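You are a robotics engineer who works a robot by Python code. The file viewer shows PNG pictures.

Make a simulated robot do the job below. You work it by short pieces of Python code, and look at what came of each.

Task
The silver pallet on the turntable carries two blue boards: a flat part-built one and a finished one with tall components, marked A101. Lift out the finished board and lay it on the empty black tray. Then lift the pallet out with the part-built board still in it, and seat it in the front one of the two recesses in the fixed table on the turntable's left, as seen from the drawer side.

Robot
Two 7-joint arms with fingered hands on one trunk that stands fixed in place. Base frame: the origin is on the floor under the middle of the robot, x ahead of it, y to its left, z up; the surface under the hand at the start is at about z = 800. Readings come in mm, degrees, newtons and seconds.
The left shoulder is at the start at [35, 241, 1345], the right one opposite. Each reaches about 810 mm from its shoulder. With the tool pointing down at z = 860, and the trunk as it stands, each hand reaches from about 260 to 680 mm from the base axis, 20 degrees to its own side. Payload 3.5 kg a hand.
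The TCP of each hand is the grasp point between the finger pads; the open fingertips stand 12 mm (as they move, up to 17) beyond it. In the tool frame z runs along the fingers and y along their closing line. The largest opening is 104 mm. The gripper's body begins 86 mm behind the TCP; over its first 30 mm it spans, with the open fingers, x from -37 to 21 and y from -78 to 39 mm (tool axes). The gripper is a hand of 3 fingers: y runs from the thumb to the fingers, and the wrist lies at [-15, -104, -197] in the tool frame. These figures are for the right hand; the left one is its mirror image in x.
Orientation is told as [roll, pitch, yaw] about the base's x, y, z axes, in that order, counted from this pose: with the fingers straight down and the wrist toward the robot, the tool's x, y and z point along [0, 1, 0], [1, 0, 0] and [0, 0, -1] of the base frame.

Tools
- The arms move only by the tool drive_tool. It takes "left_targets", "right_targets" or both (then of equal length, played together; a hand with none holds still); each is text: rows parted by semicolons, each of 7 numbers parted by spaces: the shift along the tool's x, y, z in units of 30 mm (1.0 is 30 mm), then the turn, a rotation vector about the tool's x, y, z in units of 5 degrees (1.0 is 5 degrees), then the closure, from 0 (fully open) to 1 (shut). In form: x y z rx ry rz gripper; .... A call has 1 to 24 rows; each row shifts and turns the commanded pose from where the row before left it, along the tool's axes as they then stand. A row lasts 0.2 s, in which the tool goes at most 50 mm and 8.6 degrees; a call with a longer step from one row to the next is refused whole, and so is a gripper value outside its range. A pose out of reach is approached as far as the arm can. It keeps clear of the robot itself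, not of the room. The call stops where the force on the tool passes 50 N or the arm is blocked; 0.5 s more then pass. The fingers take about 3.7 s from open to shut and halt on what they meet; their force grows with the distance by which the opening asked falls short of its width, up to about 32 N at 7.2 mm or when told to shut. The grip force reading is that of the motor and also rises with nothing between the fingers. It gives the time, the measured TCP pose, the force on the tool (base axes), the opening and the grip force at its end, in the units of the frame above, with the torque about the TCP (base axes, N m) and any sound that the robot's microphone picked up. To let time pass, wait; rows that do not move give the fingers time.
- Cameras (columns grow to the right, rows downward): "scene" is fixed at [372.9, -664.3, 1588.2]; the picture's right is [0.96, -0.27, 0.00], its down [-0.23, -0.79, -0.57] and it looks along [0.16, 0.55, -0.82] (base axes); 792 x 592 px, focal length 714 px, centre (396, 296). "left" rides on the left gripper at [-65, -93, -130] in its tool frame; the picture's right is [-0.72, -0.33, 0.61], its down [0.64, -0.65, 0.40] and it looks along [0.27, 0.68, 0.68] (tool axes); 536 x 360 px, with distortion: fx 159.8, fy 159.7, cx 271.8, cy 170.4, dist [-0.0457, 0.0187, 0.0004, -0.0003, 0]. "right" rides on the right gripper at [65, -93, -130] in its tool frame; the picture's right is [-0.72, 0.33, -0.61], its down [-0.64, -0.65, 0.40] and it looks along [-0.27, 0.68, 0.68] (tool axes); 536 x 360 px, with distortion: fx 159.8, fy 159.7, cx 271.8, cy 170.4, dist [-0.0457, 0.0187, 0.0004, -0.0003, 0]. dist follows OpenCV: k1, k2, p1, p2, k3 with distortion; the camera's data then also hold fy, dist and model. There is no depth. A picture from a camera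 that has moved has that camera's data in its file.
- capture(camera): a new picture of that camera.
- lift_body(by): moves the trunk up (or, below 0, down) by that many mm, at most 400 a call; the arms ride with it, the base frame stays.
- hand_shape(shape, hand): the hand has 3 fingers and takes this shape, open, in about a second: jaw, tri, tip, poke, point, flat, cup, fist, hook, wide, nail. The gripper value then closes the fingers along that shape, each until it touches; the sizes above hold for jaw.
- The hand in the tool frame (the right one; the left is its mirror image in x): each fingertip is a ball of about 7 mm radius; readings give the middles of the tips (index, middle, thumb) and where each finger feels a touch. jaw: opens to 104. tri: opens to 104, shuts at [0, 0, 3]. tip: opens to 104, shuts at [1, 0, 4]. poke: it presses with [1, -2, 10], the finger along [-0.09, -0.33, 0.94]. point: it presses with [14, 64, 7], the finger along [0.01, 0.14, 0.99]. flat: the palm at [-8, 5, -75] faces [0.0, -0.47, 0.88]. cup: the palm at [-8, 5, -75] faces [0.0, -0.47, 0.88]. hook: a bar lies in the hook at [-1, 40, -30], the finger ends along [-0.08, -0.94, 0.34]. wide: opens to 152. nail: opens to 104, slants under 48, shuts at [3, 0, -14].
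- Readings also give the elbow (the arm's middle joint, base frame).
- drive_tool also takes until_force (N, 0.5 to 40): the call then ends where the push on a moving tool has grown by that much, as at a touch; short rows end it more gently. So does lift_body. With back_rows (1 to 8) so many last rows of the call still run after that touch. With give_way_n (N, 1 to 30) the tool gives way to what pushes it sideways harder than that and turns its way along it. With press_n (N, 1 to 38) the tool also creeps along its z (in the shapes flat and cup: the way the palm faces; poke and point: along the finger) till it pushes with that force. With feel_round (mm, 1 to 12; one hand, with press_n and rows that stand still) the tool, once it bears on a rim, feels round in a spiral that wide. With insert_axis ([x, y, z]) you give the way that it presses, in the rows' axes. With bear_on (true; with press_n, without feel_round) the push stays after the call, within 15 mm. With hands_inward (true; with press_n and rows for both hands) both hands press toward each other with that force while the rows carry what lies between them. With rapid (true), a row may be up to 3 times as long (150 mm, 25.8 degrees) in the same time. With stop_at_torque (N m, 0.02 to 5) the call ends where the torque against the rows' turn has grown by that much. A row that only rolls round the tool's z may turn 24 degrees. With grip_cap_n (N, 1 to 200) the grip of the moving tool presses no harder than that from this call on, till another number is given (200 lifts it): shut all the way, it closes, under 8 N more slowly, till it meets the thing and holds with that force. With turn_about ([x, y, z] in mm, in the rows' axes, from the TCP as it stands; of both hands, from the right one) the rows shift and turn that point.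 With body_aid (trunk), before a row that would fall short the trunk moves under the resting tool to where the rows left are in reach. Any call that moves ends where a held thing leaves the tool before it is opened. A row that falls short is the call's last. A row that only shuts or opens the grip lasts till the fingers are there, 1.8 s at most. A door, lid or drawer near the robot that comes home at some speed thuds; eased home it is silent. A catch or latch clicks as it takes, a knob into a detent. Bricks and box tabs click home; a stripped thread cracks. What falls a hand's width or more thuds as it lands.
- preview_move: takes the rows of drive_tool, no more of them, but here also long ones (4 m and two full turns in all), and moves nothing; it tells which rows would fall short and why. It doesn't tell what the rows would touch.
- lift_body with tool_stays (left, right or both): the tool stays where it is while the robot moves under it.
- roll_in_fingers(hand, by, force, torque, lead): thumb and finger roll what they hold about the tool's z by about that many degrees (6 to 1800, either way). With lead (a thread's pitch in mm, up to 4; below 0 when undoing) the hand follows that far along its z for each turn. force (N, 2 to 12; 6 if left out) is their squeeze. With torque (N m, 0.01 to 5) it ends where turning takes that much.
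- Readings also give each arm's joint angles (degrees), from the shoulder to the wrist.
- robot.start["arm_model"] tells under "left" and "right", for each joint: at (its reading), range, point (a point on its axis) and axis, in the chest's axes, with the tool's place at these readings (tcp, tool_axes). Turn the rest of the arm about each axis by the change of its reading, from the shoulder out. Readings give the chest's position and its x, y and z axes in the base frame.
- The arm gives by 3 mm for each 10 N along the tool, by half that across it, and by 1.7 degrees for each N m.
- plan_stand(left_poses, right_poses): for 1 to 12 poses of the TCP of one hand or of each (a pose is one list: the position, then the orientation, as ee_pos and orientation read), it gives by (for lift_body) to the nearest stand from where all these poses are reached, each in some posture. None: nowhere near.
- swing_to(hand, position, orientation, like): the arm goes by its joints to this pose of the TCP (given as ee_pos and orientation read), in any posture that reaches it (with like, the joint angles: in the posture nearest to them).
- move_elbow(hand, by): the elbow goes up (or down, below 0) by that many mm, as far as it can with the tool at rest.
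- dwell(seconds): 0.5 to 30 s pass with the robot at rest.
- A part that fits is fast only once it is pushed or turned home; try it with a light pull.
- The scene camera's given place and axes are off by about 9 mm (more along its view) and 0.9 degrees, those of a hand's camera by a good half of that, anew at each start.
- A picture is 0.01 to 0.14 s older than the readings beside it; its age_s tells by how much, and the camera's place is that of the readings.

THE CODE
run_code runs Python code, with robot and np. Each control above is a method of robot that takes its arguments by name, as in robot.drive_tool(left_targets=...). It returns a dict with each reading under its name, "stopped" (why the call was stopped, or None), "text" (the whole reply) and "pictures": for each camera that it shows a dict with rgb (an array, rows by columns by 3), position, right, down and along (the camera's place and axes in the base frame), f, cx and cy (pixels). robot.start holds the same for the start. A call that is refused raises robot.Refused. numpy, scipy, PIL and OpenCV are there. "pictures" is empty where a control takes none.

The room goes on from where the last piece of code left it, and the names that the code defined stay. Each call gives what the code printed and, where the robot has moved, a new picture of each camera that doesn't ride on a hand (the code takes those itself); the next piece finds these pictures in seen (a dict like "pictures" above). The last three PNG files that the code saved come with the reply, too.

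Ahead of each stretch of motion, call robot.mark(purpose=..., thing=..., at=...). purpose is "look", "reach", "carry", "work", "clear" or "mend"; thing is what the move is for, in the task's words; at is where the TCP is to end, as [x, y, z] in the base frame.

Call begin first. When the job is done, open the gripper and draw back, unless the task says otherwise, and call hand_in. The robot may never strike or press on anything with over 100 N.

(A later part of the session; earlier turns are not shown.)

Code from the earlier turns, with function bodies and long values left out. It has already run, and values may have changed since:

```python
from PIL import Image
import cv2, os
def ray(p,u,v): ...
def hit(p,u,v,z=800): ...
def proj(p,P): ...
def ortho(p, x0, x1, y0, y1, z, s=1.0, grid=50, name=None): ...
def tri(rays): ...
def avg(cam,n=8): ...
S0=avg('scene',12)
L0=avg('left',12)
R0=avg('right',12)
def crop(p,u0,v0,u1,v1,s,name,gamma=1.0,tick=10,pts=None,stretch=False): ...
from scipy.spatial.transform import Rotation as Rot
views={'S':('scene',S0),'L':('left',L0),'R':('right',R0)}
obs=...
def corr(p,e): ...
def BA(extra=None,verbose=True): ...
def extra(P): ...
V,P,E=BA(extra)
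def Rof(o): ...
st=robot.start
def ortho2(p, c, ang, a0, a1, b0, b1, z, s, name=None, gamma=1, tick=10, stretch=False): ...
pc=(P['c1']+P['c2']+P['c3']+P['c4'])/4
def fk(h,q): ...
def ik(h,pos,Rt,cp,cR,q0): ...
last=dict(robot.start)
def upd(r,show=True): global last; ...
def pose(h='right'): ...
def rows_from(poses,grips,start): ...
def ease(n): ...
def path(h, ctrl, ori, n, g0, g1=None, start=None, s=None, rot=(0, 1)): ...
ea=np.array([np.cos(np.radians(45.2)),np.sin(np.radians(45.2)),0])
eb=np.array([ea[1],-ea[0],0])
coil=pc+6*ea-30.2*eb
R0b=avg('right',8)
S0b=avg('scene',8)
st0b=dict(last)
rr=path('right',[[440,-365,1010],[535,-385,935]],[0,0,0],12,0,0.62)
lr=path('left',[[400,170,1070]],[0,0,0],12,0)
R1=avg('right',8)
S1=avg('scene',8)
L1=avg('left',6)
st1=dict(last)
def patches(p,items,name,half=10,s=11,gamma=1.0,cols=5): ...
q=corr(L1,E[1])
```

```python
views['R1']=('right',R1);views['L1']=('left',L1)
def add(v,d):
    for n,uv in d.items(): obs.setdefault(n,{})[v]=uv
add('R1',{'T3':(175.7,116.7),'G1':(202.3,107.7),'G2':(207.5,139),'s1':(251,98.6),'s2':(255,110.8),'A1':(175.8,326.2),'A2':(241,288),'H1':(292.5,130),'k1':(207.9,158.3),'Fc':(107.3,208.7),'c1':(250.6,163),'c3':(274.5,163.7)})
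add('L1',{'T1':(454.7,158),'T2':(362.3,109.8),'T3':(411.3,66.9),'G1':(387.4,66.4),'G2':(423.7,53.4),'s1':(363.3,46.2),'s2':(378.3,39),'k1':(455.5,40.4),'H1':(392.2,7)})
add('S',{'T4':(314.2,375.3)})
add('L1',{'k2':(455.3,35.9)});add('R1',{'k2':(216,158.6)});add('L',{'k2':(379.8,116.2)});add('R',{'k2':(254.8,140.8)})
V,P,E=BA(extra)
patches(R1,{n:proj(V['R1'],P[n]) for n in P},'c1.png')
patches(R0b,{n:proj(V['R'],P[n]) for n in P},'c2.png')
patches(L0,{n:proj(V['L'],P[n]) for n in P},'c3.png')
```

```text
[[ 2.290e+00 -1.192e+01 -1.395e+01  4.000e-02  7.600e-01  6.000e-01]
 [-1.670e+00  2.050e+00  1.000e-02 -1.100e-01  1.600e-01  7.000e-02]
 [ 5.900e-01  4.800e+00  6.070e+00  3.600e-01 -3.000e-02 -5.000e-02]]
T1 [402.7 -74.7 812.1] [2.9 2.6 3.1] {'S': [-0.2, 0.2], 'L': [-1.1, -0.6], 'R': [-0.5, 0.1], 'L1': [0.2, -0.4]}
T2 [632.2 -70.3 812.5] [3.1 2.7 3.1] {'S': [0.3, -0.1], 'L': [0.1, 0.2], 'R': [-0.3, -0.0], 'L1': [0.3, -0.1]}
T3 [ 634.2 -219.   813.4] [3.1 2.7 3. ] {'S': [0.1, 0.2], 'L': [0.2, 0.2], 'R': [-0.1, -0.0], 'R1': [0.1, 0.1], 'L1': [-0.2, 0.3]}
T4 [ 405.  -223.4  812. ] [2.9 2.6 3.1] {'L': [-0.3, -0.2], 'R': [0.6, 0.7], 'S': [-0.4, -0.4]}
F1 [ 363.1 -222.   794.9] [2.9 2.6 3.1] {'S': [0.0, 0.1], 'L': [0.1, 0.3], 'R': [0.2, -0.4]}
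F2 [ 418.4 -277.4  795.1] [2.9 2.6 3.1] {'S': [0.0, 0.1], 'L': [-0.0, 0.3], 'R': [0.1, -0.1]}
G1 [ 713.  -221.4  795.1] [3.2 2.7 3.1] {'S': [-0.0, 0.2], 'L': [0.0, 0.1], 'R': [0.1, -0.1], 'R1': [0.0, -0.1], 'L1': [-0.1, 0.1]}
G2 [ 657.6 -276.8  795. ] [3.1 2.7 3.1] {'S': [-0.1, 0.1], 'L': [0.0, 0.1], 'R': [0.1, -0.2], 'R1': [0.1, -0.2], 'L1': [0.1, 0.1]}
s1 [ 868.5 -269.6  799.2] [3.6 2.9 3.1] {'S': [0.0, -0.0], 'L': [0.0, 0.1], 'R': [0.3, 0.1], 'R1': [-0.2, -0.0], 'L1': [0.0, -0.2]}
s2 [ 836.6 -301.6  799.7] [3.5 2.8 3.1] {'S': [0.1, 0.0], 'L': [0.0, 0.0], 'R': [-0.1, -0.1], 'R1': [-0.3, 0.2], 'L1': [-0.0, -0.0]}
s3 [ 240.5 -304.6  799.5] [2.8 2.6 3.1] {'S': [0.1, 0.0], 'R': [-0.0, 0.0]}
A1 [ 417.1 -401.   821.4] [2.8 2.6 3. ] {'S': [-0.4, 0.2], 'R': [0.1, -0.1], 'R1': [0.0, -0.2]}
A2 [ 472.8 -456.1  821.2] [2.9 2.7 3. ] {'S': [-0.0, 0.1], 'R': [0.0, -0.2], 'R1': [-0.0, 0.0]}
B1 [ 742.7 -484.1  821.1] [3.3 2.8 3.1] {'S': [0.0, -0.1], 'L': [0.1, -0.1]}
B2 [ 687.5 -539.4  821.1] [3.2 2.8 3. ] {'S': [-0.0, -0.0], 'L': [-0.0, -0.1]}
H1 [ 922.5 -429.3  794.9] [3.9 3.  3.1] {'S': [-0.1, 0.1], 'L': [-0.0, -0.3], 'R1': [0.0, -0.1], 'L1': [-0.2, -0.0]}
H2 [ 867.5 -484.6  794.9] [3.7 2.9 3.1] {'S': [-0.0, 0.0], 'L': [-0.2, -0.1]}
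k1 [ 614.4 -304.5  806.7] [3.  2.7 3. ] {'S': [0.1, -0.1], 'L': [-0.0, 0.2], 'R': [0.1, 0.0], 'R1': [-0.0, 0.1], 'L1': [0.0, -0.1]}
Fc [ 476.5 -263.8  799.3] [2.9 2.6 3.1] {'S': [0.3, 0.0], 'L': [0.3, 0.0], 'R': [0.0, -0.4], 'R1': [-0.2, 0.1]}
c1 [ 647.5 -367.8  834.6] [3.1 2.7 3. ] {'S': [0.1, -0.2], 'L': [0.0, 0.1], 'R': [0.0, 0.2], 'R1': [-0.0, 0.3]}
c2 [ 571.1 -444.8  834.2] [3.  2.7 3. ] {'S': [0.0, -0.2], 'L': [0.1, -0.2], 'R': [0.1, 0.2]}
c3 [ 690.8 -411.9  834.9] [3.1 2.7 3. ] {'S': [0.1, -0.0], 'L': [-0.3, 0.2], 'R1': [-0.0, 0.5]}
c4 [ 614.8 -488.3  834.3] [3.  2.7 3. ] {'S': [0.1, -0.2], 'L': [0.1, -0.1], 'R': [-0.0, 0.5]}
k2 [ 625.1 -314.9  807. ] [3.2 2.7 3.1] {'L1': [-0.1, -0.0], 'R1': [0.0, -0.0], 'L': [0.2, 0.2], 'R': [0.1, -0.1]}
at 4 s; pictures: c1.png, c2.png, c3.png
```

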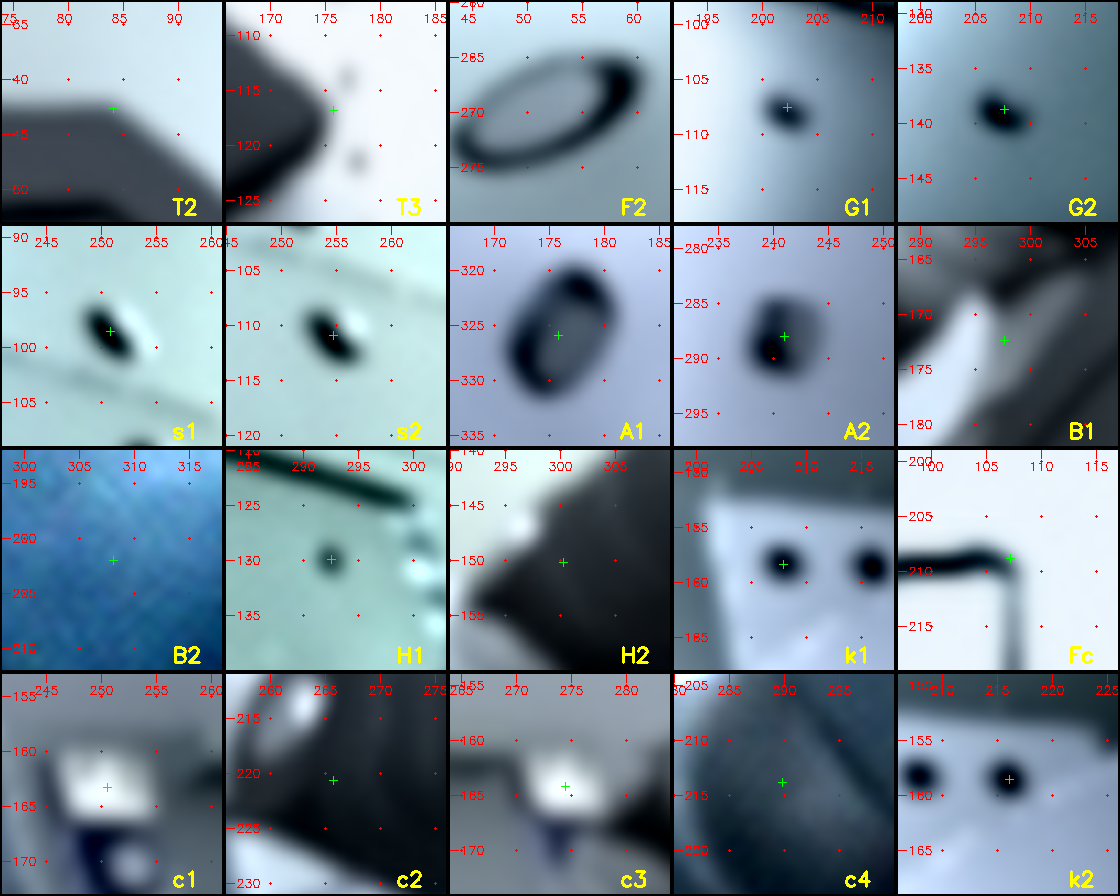

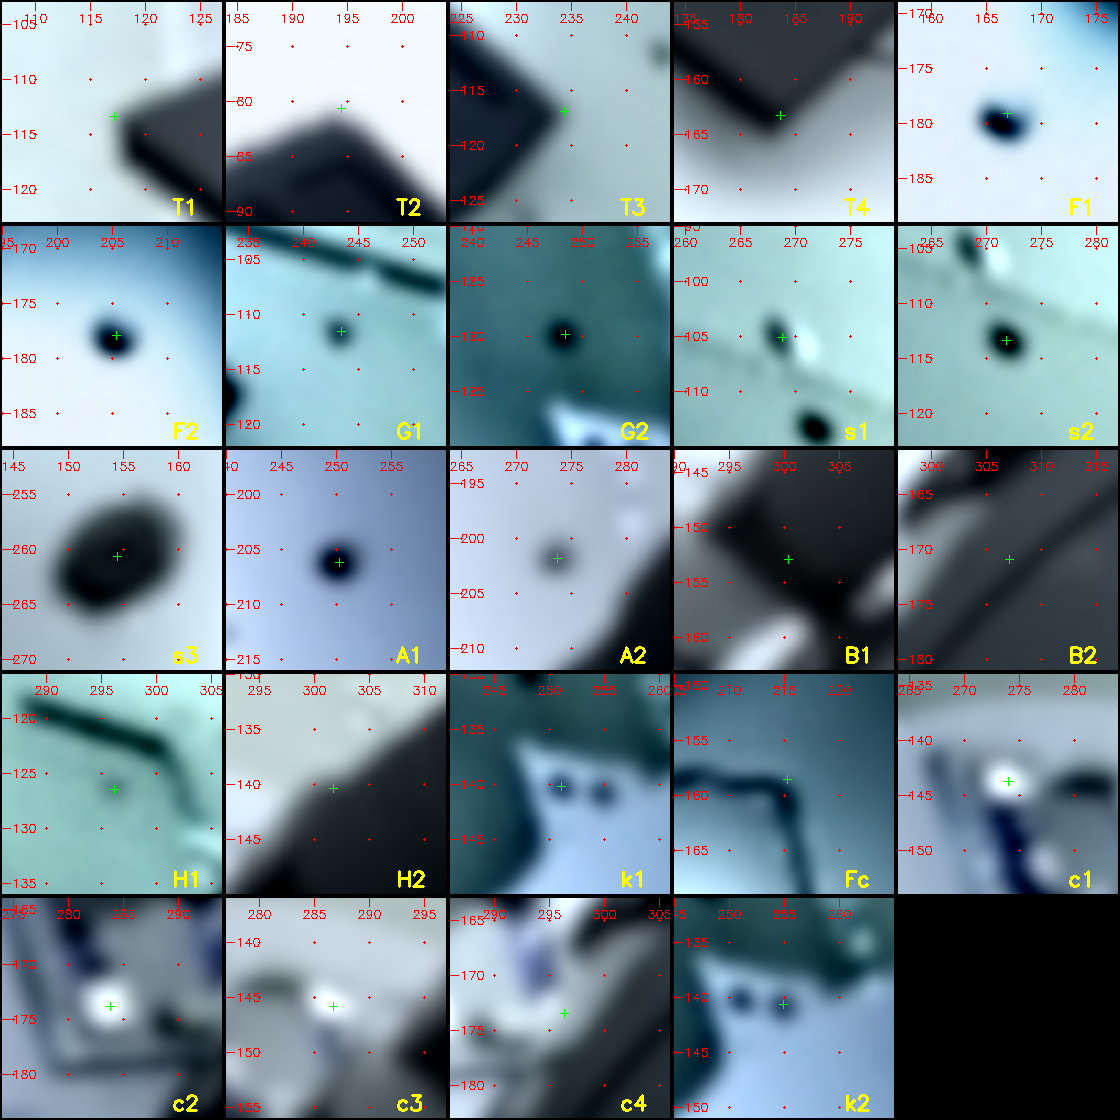

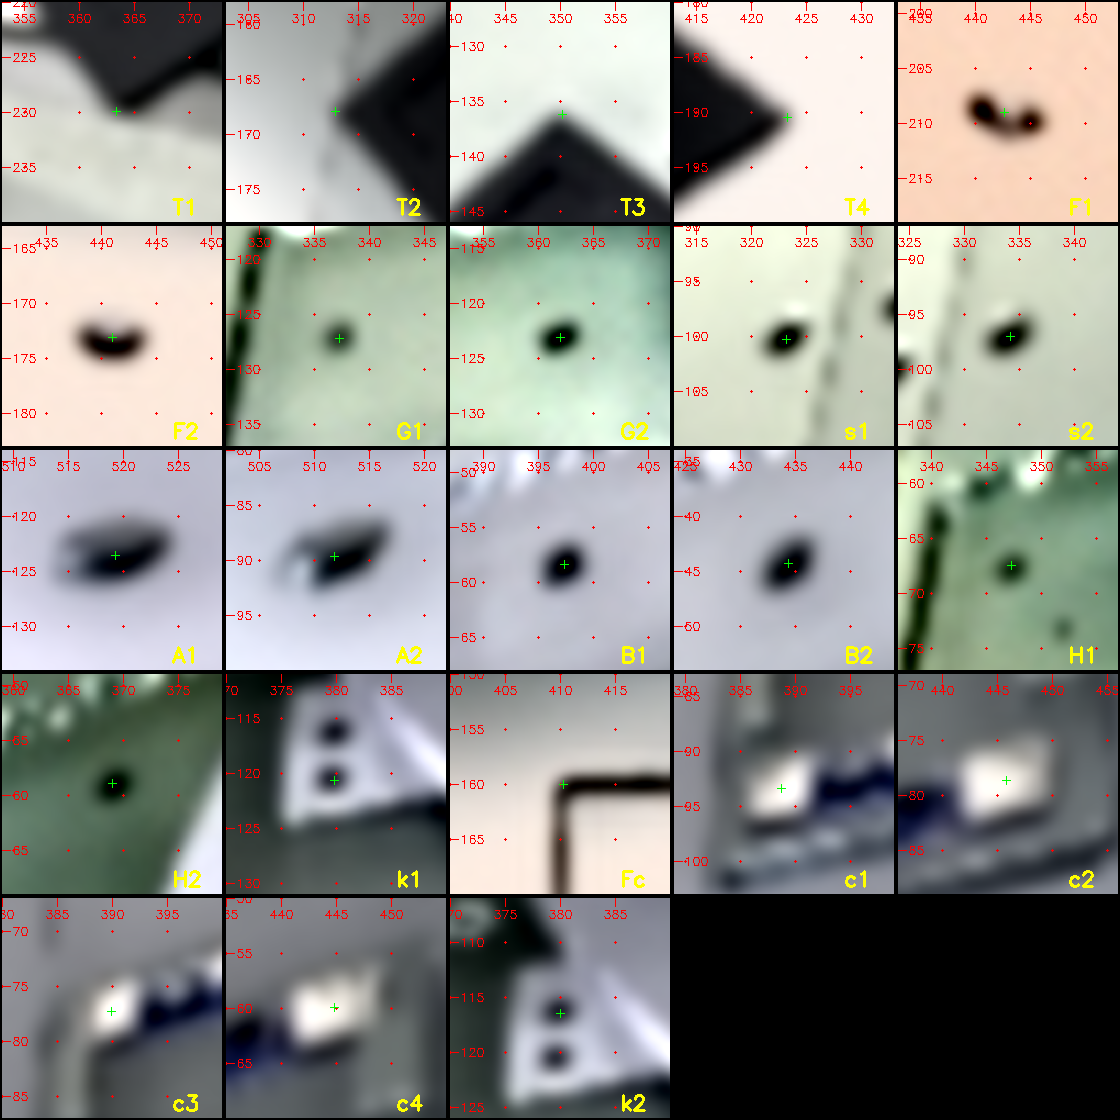

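```python
def tipsw(st,h): return np.array(st[h+'_ee_pos'])+np.array(st[h+'_fingertips'])@Rof(st[h+'_orientation']).T
def ballpts(q,c,r=7,n=20):
    d=c-q['position'];d/=np.linalg.norm(d);a=np.cross(d,[0,0,1]);a/=np.linalg.norm(a);b=np.cross(d,a)
    t=np.linspace(0,2*np.pi,n,endpoint=False)
    return proj(q,c+r*(np.cos(t)[:,None]*a+np.sin(t)[:,None]*b))
def tiptiles(lst,name,half=18,s=10,cols=3,gamma=0.8):
    tiles=[]
    for q,c,lab in lst:
        u,v=proj(q,c);u0,v0=int(u)-half,int(v)-half
        o=crop(q,u0,v0,u0+2*half,v0+2*half,s,None,gamma,tick=5,pts=[(u,v)],stretch=True)
        for a,b in ballpts(q,c): cv2.circle(o,(int((a-u0)*s),int((b-v0)*s)),1,(0,255,0),-1)
        cv2.putText(o,lab,(o.shape[1]-130,o.shape[0]-8),0,0.6,(255,255,0),2);tiles.append(np.pad(o,((2,2),(2,2),(0,0))))
    while len(tiles)%cols: tiles.append(np.zeros_like(tiles[0]))
    Image.fromarray(np.vstack([np.hstack(tiles[i:i+cols]) for i in range(0,len(tiles),cols)])).save(name)
def showtips():
    s0=corr(S0,E[0]);s0b=corr(S0b,E[0]);s1=corr(S1,E[0])
    tiptiles([(s0,tipsw(st,'left')[2],'S0 L th'),(s0,tipsw(st,'left')[0],'S0 L ix'),(s0,tipsw(st,'right')[2],'S0 R th'),(s0,tipsw(st,'right')[1],'S0 R mid'),(s0b,tipsw(st0b,'right')[0],'S0b R ix'),(s0b,tipsw(st0b,'right')[1],'S0b R mid'),(s1,tipsw(st1,'right')[2],'S1 R th'),(s1,tipsw(st1,'left')[2],'S1 L th'),(s1,tipsw(st1,'left')[0],'S1 L ix')],'c1.png')
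    r0=corr(R0,E[2]);r0b=corr(R0b,E[2]);r1=corr(R1,E[2]);l0=corr(L1,E[1])
    tiptiles([(r0,tipsw(st,'right')[2],'R0 th'),(r0b,tipsw(st0b,'right')[0],'R0b ix'),(r1,tipsw(st1,'right')[2],'R1 th'),(r1,tipsw(st1,'right')[0],'R1 ix'),(l0,tipsw(st1,'left')[2],'L th'),(l0,tipsw(st1,'left')[0],'L ix')],'c2.png')
showtips()
```

```text
at 4 s; pictures: c1.png, c2.png
```

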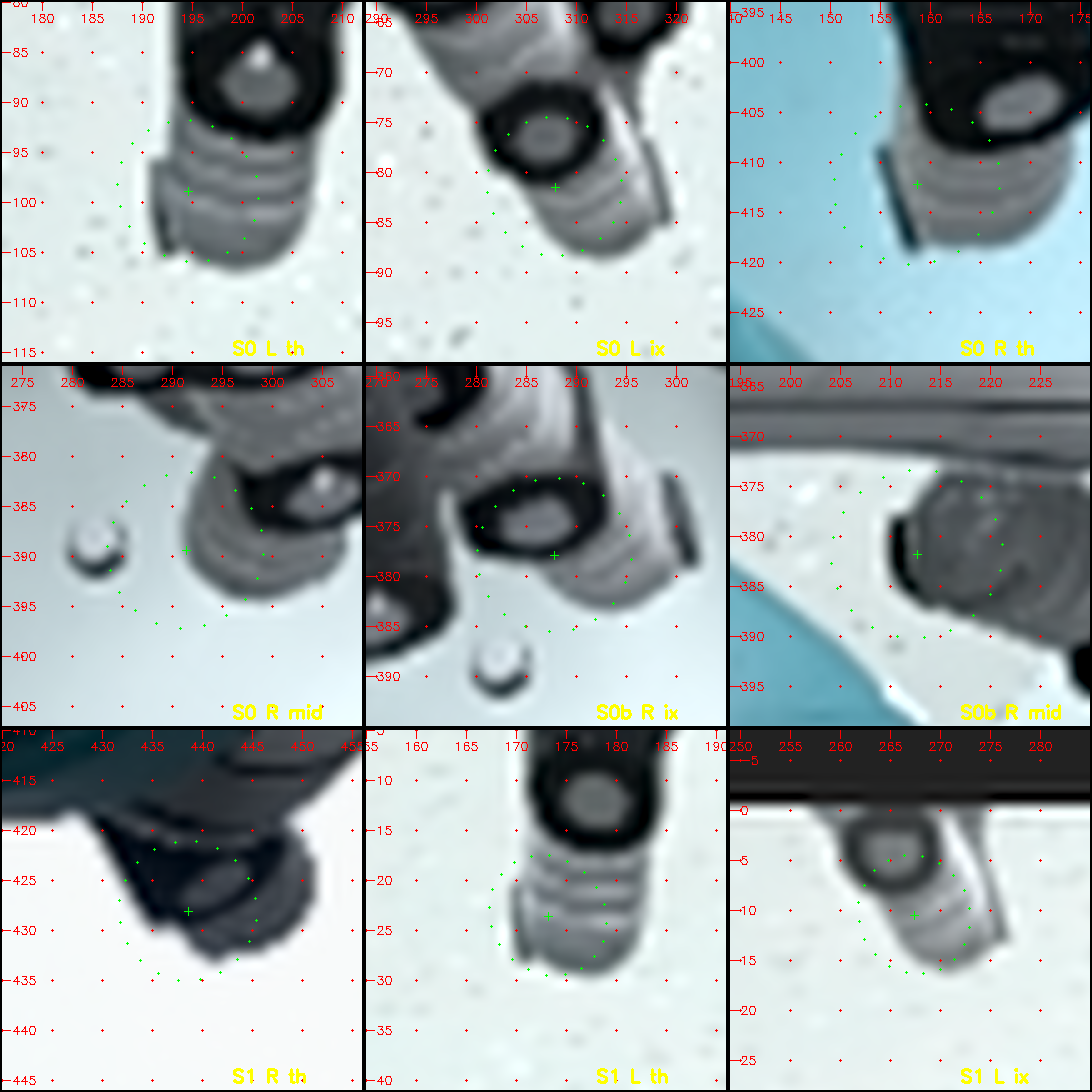

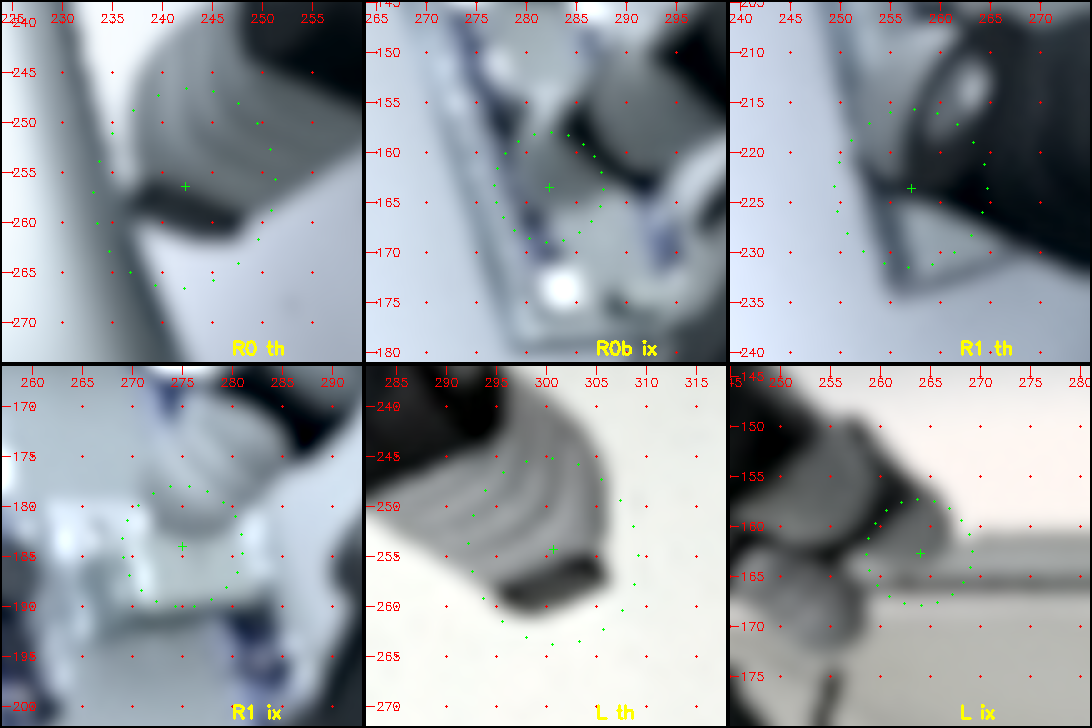

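```python
known={'a':('S',tipsw(st,'left')[2],(199.6,99.3),0.7),'b':('S',tipsw(st,'left')[0],(312.3,81.7),0.7),'c':('S',tipsw(st,'right')[2],(165.5,410.2),0.7),
'd':('S',tipsw(st,'right')[1],(299.2,386.5),0.7),'e':('S',tipsw(st0b,'right')[0],(293.3,375.6),1),'f':('S',tipsw(st1,'right')[2],(444.3,425.6),0.8),
'g':('S',tipsw(st1,'left')[2],(177,23.6),0.7),'h':('S',tipsw(st1,'left')[0],(270.5,10.3),0.7),
'i':('R',tipsw(st,'right')[2],(246.3,250.5),1.2),'j':('R',tipsw(st0b,'right')[0],(284,160.5),1.2),'k':('R1',tipsw(st1,'right')[0],(277,177),1.2),
'l':('L1',tipsw(st1,'left')[2],(298.2,250.2),1.2),'m':('L1',tipsw(st1,'left')[0],(262,160.5),1.5)}
add('R1',{'T2':(84.4,42.5),'F2':(51.9,270.1)});add('L',{'A1':(519.2,123.3),'A2':(512,89.7),'T1':(363.8,230.5)})
V,P,E=BA(extra);showtips()
```

```text
[[ -3.45  -8.75 -16.02   0.15   0.8    0.79]
 [ -0.03   5.2   -3.11  -0.02   0.21   0.23]
 [ -1.35   9.18   2.54   0.31  -0.02   0.14]]
T1 [397.6 -74.4 812.1] [0.7 0.8 1.1] {'S': [-0.1, 0.3], 'L': [-0.5, -0.5], 'R': [-0.6, -0.0], 'L1': [0.1, -0.4]}
T2 [627.4 -70.9 812.5] [1.  0.9 1.1] {'S': [0.4, 0.0], 'L': [0.0, 0.2], 'R': [-0.3, -0.0], 'L1': [0.2, -0.2], 'R1': [-0.1, 0.0]}
T3 [ 628.7 -219.7  813.2] [1.  0.7 1.1] {'S': [0.0, 0.2], 'L': [0.1, 0.2], 'R': [-0.1, -0.1], 'R1': [0.1, 0.1], 'L1': [-0.2, 0.2]}
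T4 [ 399.3 -223.3  811.9] [0.7 0.8 1.2] {'L': [-0.2, -0.2], 'R': [0.6, 0.7], 'S': [-0.3, -0.4]}
F1 [ 357.5 -221.7  794.5] [0.7 0.7 1.2] {'S': [0.1, 0.1], 'L': [0.2, 0.4], 'R': [0.1, -0.4]}
F2 [ 412.4 -277.2  794.8] [0.6 0.7 1.2] {'S': [-0.1, -0.0], 'L': [0.0, 0.5], 'R': [0.0, -0.2], 'R1': [0.1, 0.0]}
G1 [ 707.7 -222.3  794.7] [1.2 0.8 1.2] {'S': [-0.0, 0.2], 'L': [-0.0, 0.1], 'R': [0.1, -0.1], 'R1': [0.0, -0.1], 'L1': [-0.1, 0.1]}
G2 [ 652.  -277.5  794.5] [1.1 0.7 1.2] {'S': [-0.1, 0.2], 'L': [-0.0, 0.1], 'R': [0.2, -0.1], 'R1': [0.1, -0.3], 'L1': [0.0, 0.1]}
s1 [ 863.1 -271.   798.8] [1.6 0.9 1.3] {'S': [-0.0, -0.0], 'L': [-0.1, 0.1], 'R': [0.3, 0.1], 'R1': [-0.1, -0.0], 'L1': [-0.0, -0.2]}
s2 [ 831.1 -303.   799.2] [1.5 0.9 1.2] {'S': [0.1, 0.0], 'L': [-0.0, -0.0], 'R': [-0.1, -0.1], 'R1': [-0.2, 0.2], 'L1': [-0.0, -0.0]}
s3 [ 234.5 -304.1  799.2] [0.7 0.8 1.3] {'S': [0.2, 0.0], 'R': [-0.1, 0.1]}
A1 [ 411.  -401.1  820.7] [0.6 0.6 1.2] {'S': [-0.3, 0.1], 'R': [0.1, -0.1], 'R1': [0.1, -0.3], 'L': [0.1, 0.3]}
A2 [ 466.6 -456.5  820.3] [0.7 0.7 1.2] {'S': [-0.0, 0.1], 'R': [0.1, -0.2], 'R1': [-0.0, 0.1], 'L': [-0.1, -0.0]}
B1 [ 736.6 -485.4  820.2] [1.3 0.8 1.3] {'S': [0.0, -0.1], 'L': [0.1, -0.1]}
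B2 [ 681.1 -540.6  820.2] [1.2 0.8 1.3] {'S': [-0.0, -0.0], 'L': [0.0, -0.1]}
H1 [ 916.6 -431.   794.3] [1.9 0.9 1.3] {'S': [-0.1, 0.0], 'L': [-0.1, -0.4], 'R1': [0.1, -0.1], 'L1': [-0.2, -0.1]}
H2 [ 861.3 -486.3  794.4] [1.8 0.9 1.3] {'S': [-0.1, 0.0], 'L': [-0.2, -0.2]}
k1 [ 608.7 -305.1  806.2] [1.  0.7 1.2] {'S': [0.1, -0.0], 'L': [-0.0, 0.2], 'R': [0.1, 0.0], 'R1': [-0.0, 0.1], 'L1': [0.0, -0.1]}
Fc [ 470.8 -264.   798.9] [0.7 0.7 1.2] {'S': [0.3, 0.1], 'L': [0.3, 0.0], 'R': [0.0, -0.4], 'R1': [-0.2, 0.0]}
c1 [ 641.8 -368.6  833.8] [1.  0.7 1.2] {'S': [0.1, -0.2], 'L': [-0.0, 0.1], 'R': [0.0, 0.3], 'R1': [-0.0, 0.3]}
c2 [ 565.  -445.4  833.3] [0.9 0.7 1.2] {'S': [0.0, -0.2], 'L': [0.1, -0.1], 'R': [0.1, 0.3]}
c3 [ 684.9 -413.   834. ] [1.1 0.8 1.2] {'S': [0.1, -0.0], 'L': [-0.3, 0.2], 'R1': [-0.0, 0.5]}
c4 [ 608.6 -489.2  833.4] [1.  0.8 1.3] {'S': [0.1, -0.2], 'L': [0.1, -0.1], 'R': [0.0, 0.5]}
k2 [ 619.3 -315.6  806.5] [1.2 0.8 1.5] {'L1': [-0.1, -0.0], 'R1': [0.0, -0.0], 'L': [0.2, 0.2], 'R': [0.1, -0.1]}
a [ 0.  -0.9]
b [-0. -1.]
c [0.1 0.1]
d [-1.5  0.8]
e [0.8 0.2]
f [-0.4  0.1]
g [-0.   0.2]
h [0.3 0.2]
i [-0.5 -1.6]
j [-0.4 -0.1]
k [-0.3  2.8]
l [ 0.  -0.9]
m [0.8 0.3]
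at 4 s; pictures: c1.png, c2.png
```

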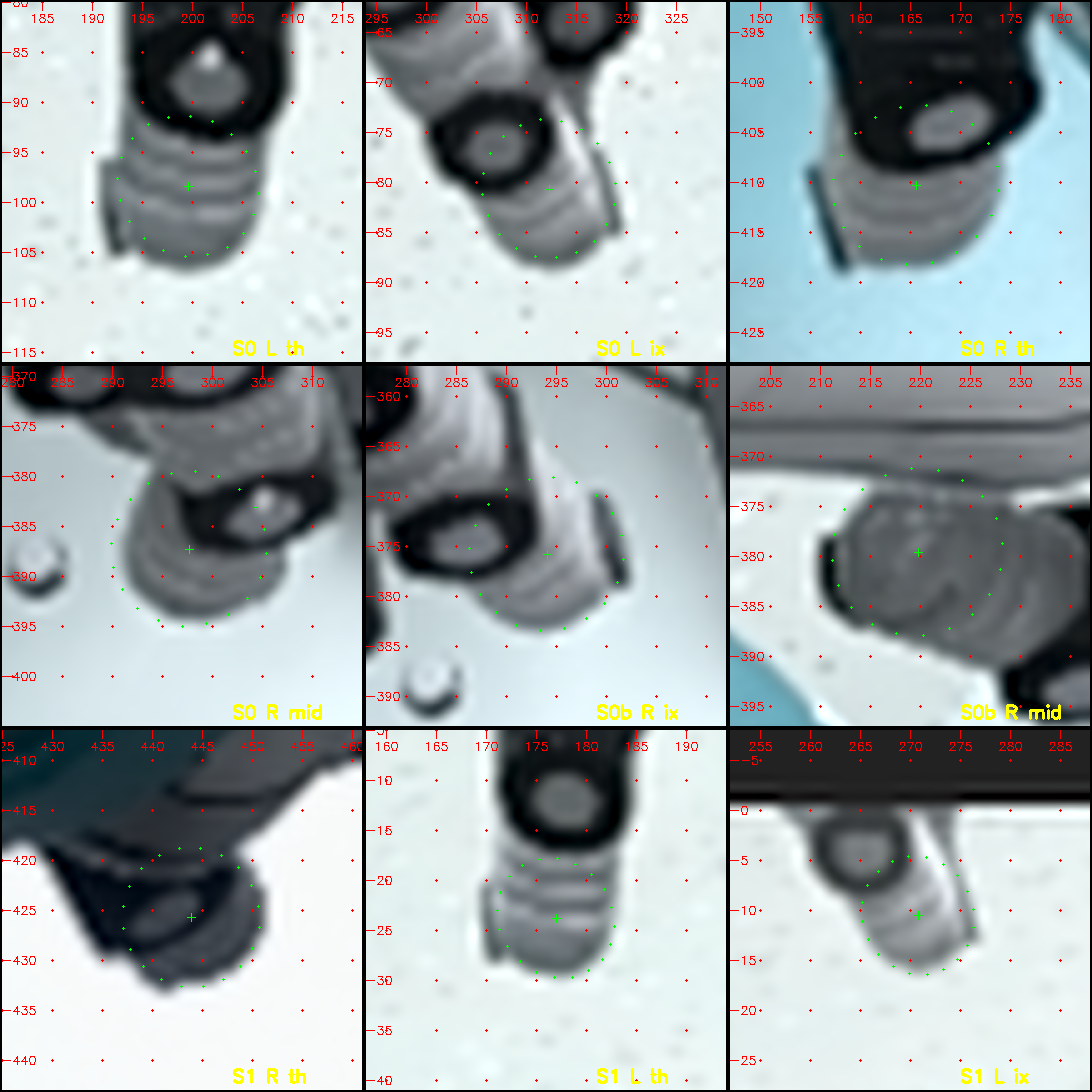

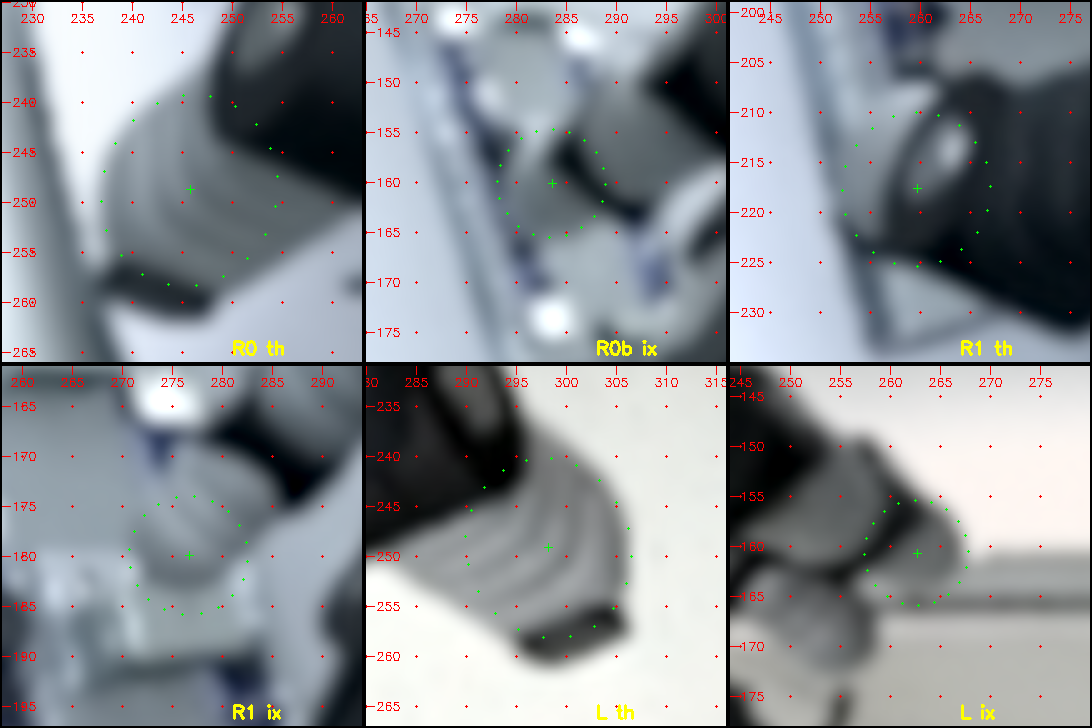

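```python
pc=(P['c1']+P['c2']+P['c3']+P['c4'])/4;print(pc)
ortho2(V['S'],pc,45,-80,80,-60,60,830,7,'c1.png',0.7)
a=ortho2(V['R1'],pc,45,-80,80,-60,30,830,7,None,0.8)
b=ortho2(V['L'],pc,45,-80,80,-60,30,830,7,None,0.8)
Image.fromarray(np.hstack([a,b])).save('c2.png')
tc=(P['T1']+P['T2']+P['T3']+P['T4'])/4;print(tc)
ortho2(V['S'],tc,0.7,-125,125,-85,85,812.3,4,'c3.png',0.45)
```

```text
[ 625.05402233 -429.05225894  833.64729053]
[ 513.25878525 -147.08670641  812.41826536]
at 4 s; pictures: c1.png, c2.png, c3.png
```

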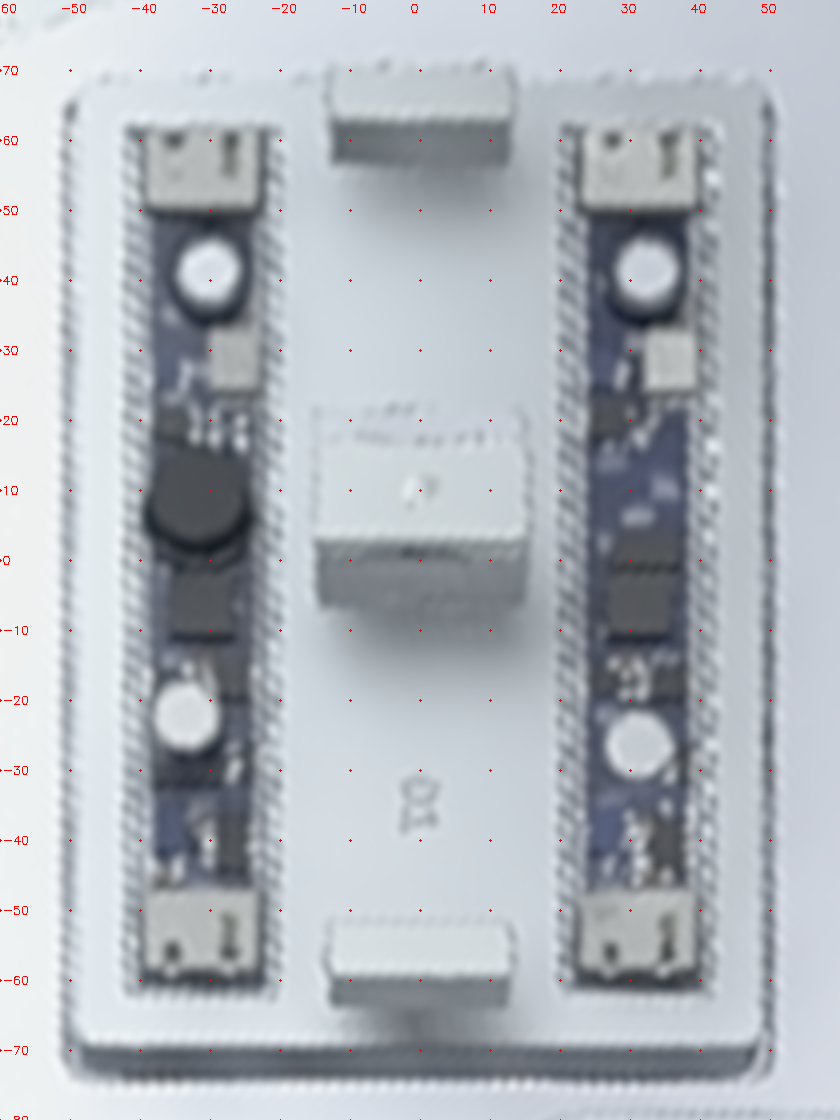

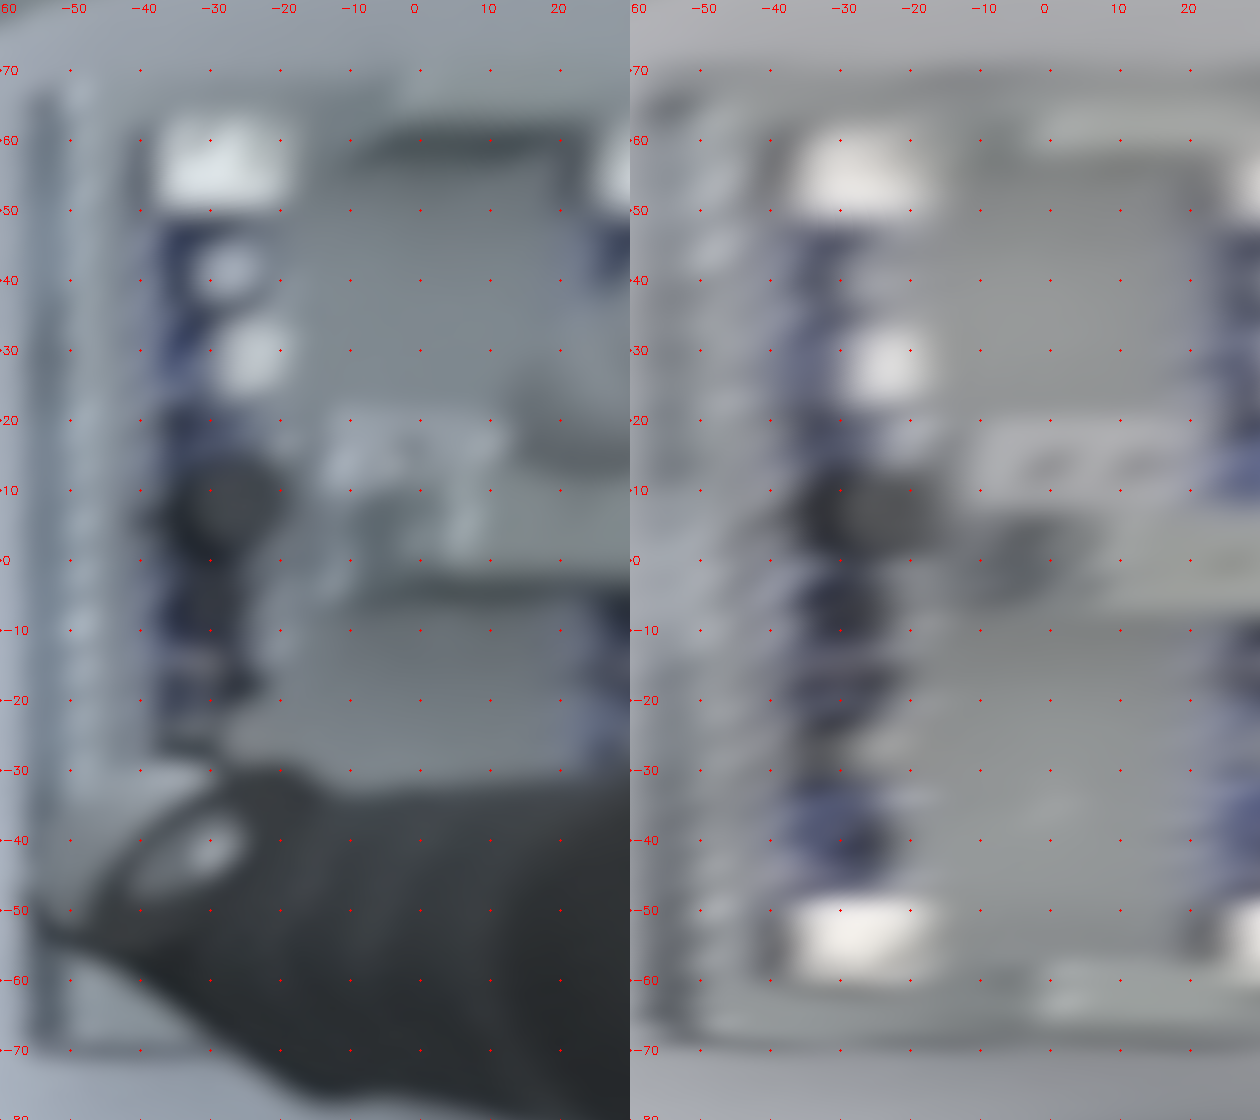

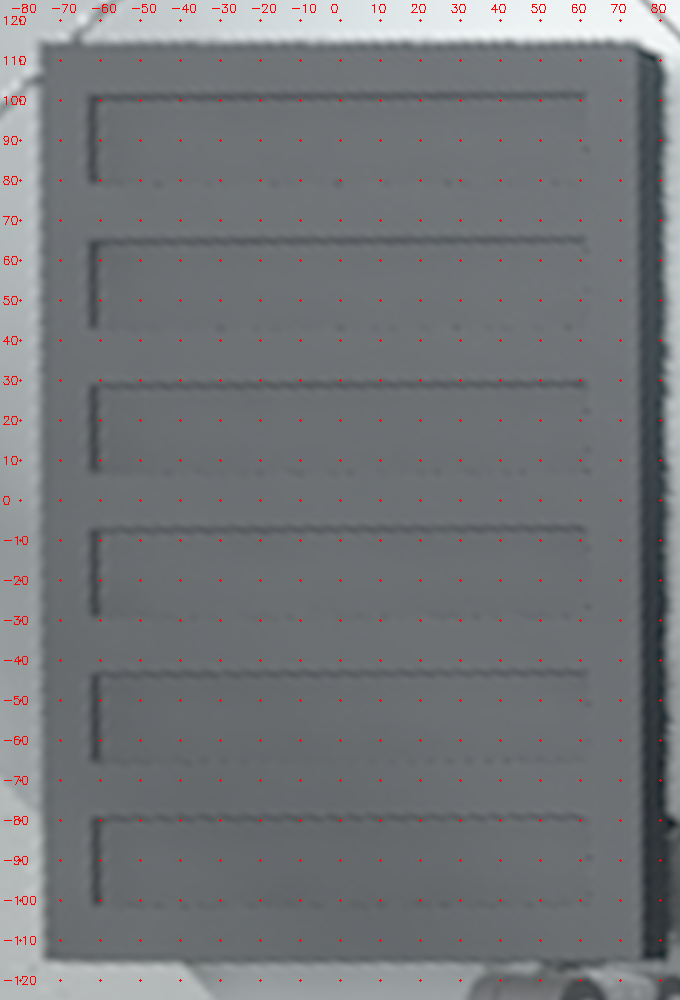

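```python
ea=np.array([1,1,0])/2**.5;eb=np.array([1,-1,0])/2**.5
coil=pc+6.6*ea-31.6*eb;coil[2]=836;print(coil)
robot.mark(purpose='reach',thing='finished board A101',at=[float(coil[0]),float(coil[1]),841])
r=upd(robot.lift_body(by=-240,tool_stays='right'))
R2=avg('right',8);L2=avg('left',4);st2=dict(last)
Image.fromarray(np.hstack([L2['rgb'],R2['rgb']])).save('c1.png')
```

```text
[ 607.3763528 -402.0407799  836.       ]
clock: 8.0
left_ee_pos: [402.8, 169.0, 808.4]
left_orientation: [0.1, 3.8, -0.1]
left_contact_force: [-0.4, -1.0, 0.1]
left_wrist_torque: [-0.02, -0.04, 0.0]
left_grip_width: 103.8
left_grasp_force: 0.0
left_shape: jaw
left_fingertips: [[-5.7, 58.5, 2.2], [11.3, 59.1, 4.5], [-0.1, -59.2, 2.0]]
left_joint angles: [45.2, 44.8, -53.1, 143.4, 25.0, -103.2, 68.2]
left_elbow: [237.9, 439.5, 919.7]
right_ee_pos: [535.2, -386.3, 934.7]
right_orientation: [0.0, 0.0, 0.0]
right_contact_force: [-0.8, 0.4, 0.0]
right_wrist_torque: [0.02, -0.01, 0.02]
right_grip_width: 39.7
right_grasp_force: 0.1
right_shape: tip
right_fingertips: [[-1.0, 26.3, 4.3], [-8.8, -4.3, -46.0], [0.2, -27.1, 2.7]]
right_joint angles: [45.8, 55.3, -7.2, 112.9, 53.7, -93.5, 22.6]
right_elbow: [218.1, -487.4, 972.1]
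trunk travel left (down, up): [-200.0, 554.0]
chest position: [79.8, 0.1, 1106.9]
chest axes: [[0.9753, 0.0, -0.2209], [0.0, 1.0, 0.0], [0.2209, 0.0, 0.9753]]
at 8 s; pictures: scene, c1.png
```

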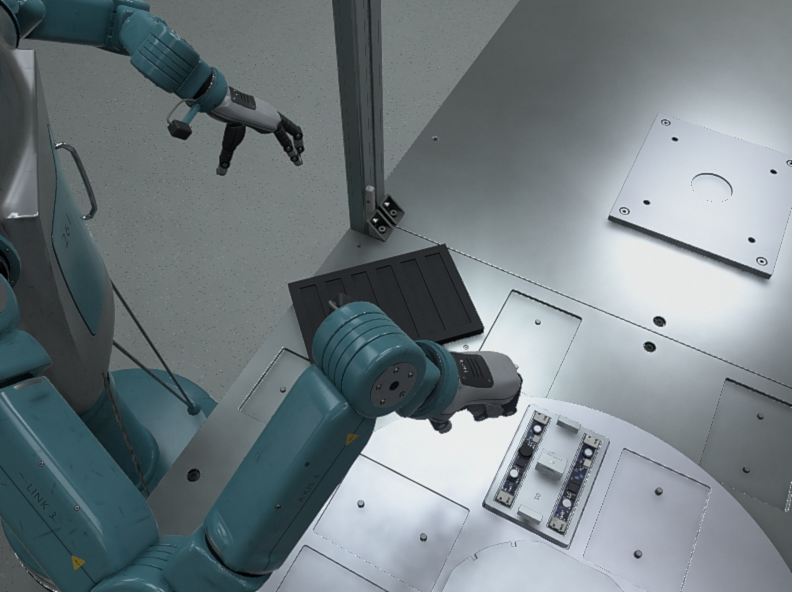

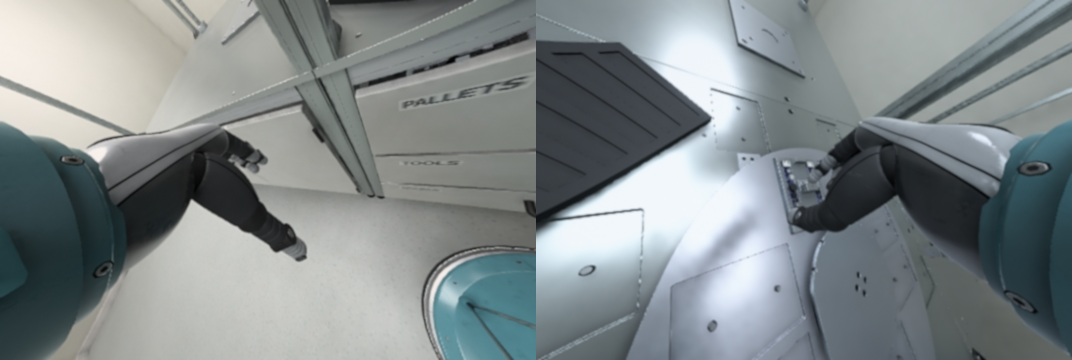

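```python
rr=path('right',[[598,-400,915],[coil[0],coil[1]+0.4,864]],[0,0,-6],7,0.62,0.77)
r=upd(robot.drive_tool(right_targets=rr))
R3=avg('right',10);S3=avg('scene',10);st3=dict(last)
q=corr(R3,E[2]);tw=tipsw(st3,'right')
crop(R3,190,130,330,270,8,'c1.png',0.8,pts=np.r_[proj(q,tw[[0,2]]),[proj(q,coil)]])
crop(S3,470,390,620,550,7,'c2.png',0.7,pts=np.r_[proj(V['S'],tw[[0,2]]),[proj(V['S'],coil)]])
patches(R3,{n:proj(q,P[n]) for n in P},'c3.png')
```

```text
clock: 9.9
left_ee_pos: [402.8, 169.0, 808.2]
left_orientation: [0.1, 3.8, -0.1]
left_contact_force: [-0.5, -0.2, 0.0]
left_wrist_torque: [-0.03, 0.01, -0.04]
left_grip_width: 103.8
left_grasp_force: 0.1
left_shape: jaw
left_fingertips: [[-5.7, 58.5, 2.2], [11.3, 59.1, 4.5], [-0.1, -59.2, 2.0]]
left_joint angles: [45.2, 44.8, -53.1, 143.4, 25.0, -103.2, 68.2]
left_elbow: [237.9, 439.5, 919.7]
right_ee_pos: [607.8, -401.2, 863.7]
right_orientation: [0.1, -0.2, -6.0]
right_contact_force: [0.3, 0.4, 0.2]
right_wrist_torque: [-0.02, -0.01, -0.02]
right_grip_width: 21.9
right_grasp_force: 0.0
right_shape: tip
right_fingertips: [[1.4, 14.1, 1.6], [-9.0, -3.6, -49.4], [0.4, -12.7, 2.1]]
right_joint angles: [50.1, 46.4, -16.4, 94.0, 41.3, -82.3, 19.8]
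right_elbow: [250.5, -455.1, 947.9]
right joints allow a turn about the tool's z of: [70.0, -90.0]
trunk travel left (down, up): [-200.0, 554.0]
chest position: [79.7, 0.1, 1106.9]
chest axes: [[0.9753, 0.0, -0.2209], [0.0, 1.0, 0.0], [0.2209, 0.0, 0.9753]]
at 10 s; pictures: scene, c1.png, c2.png, c3.png
```

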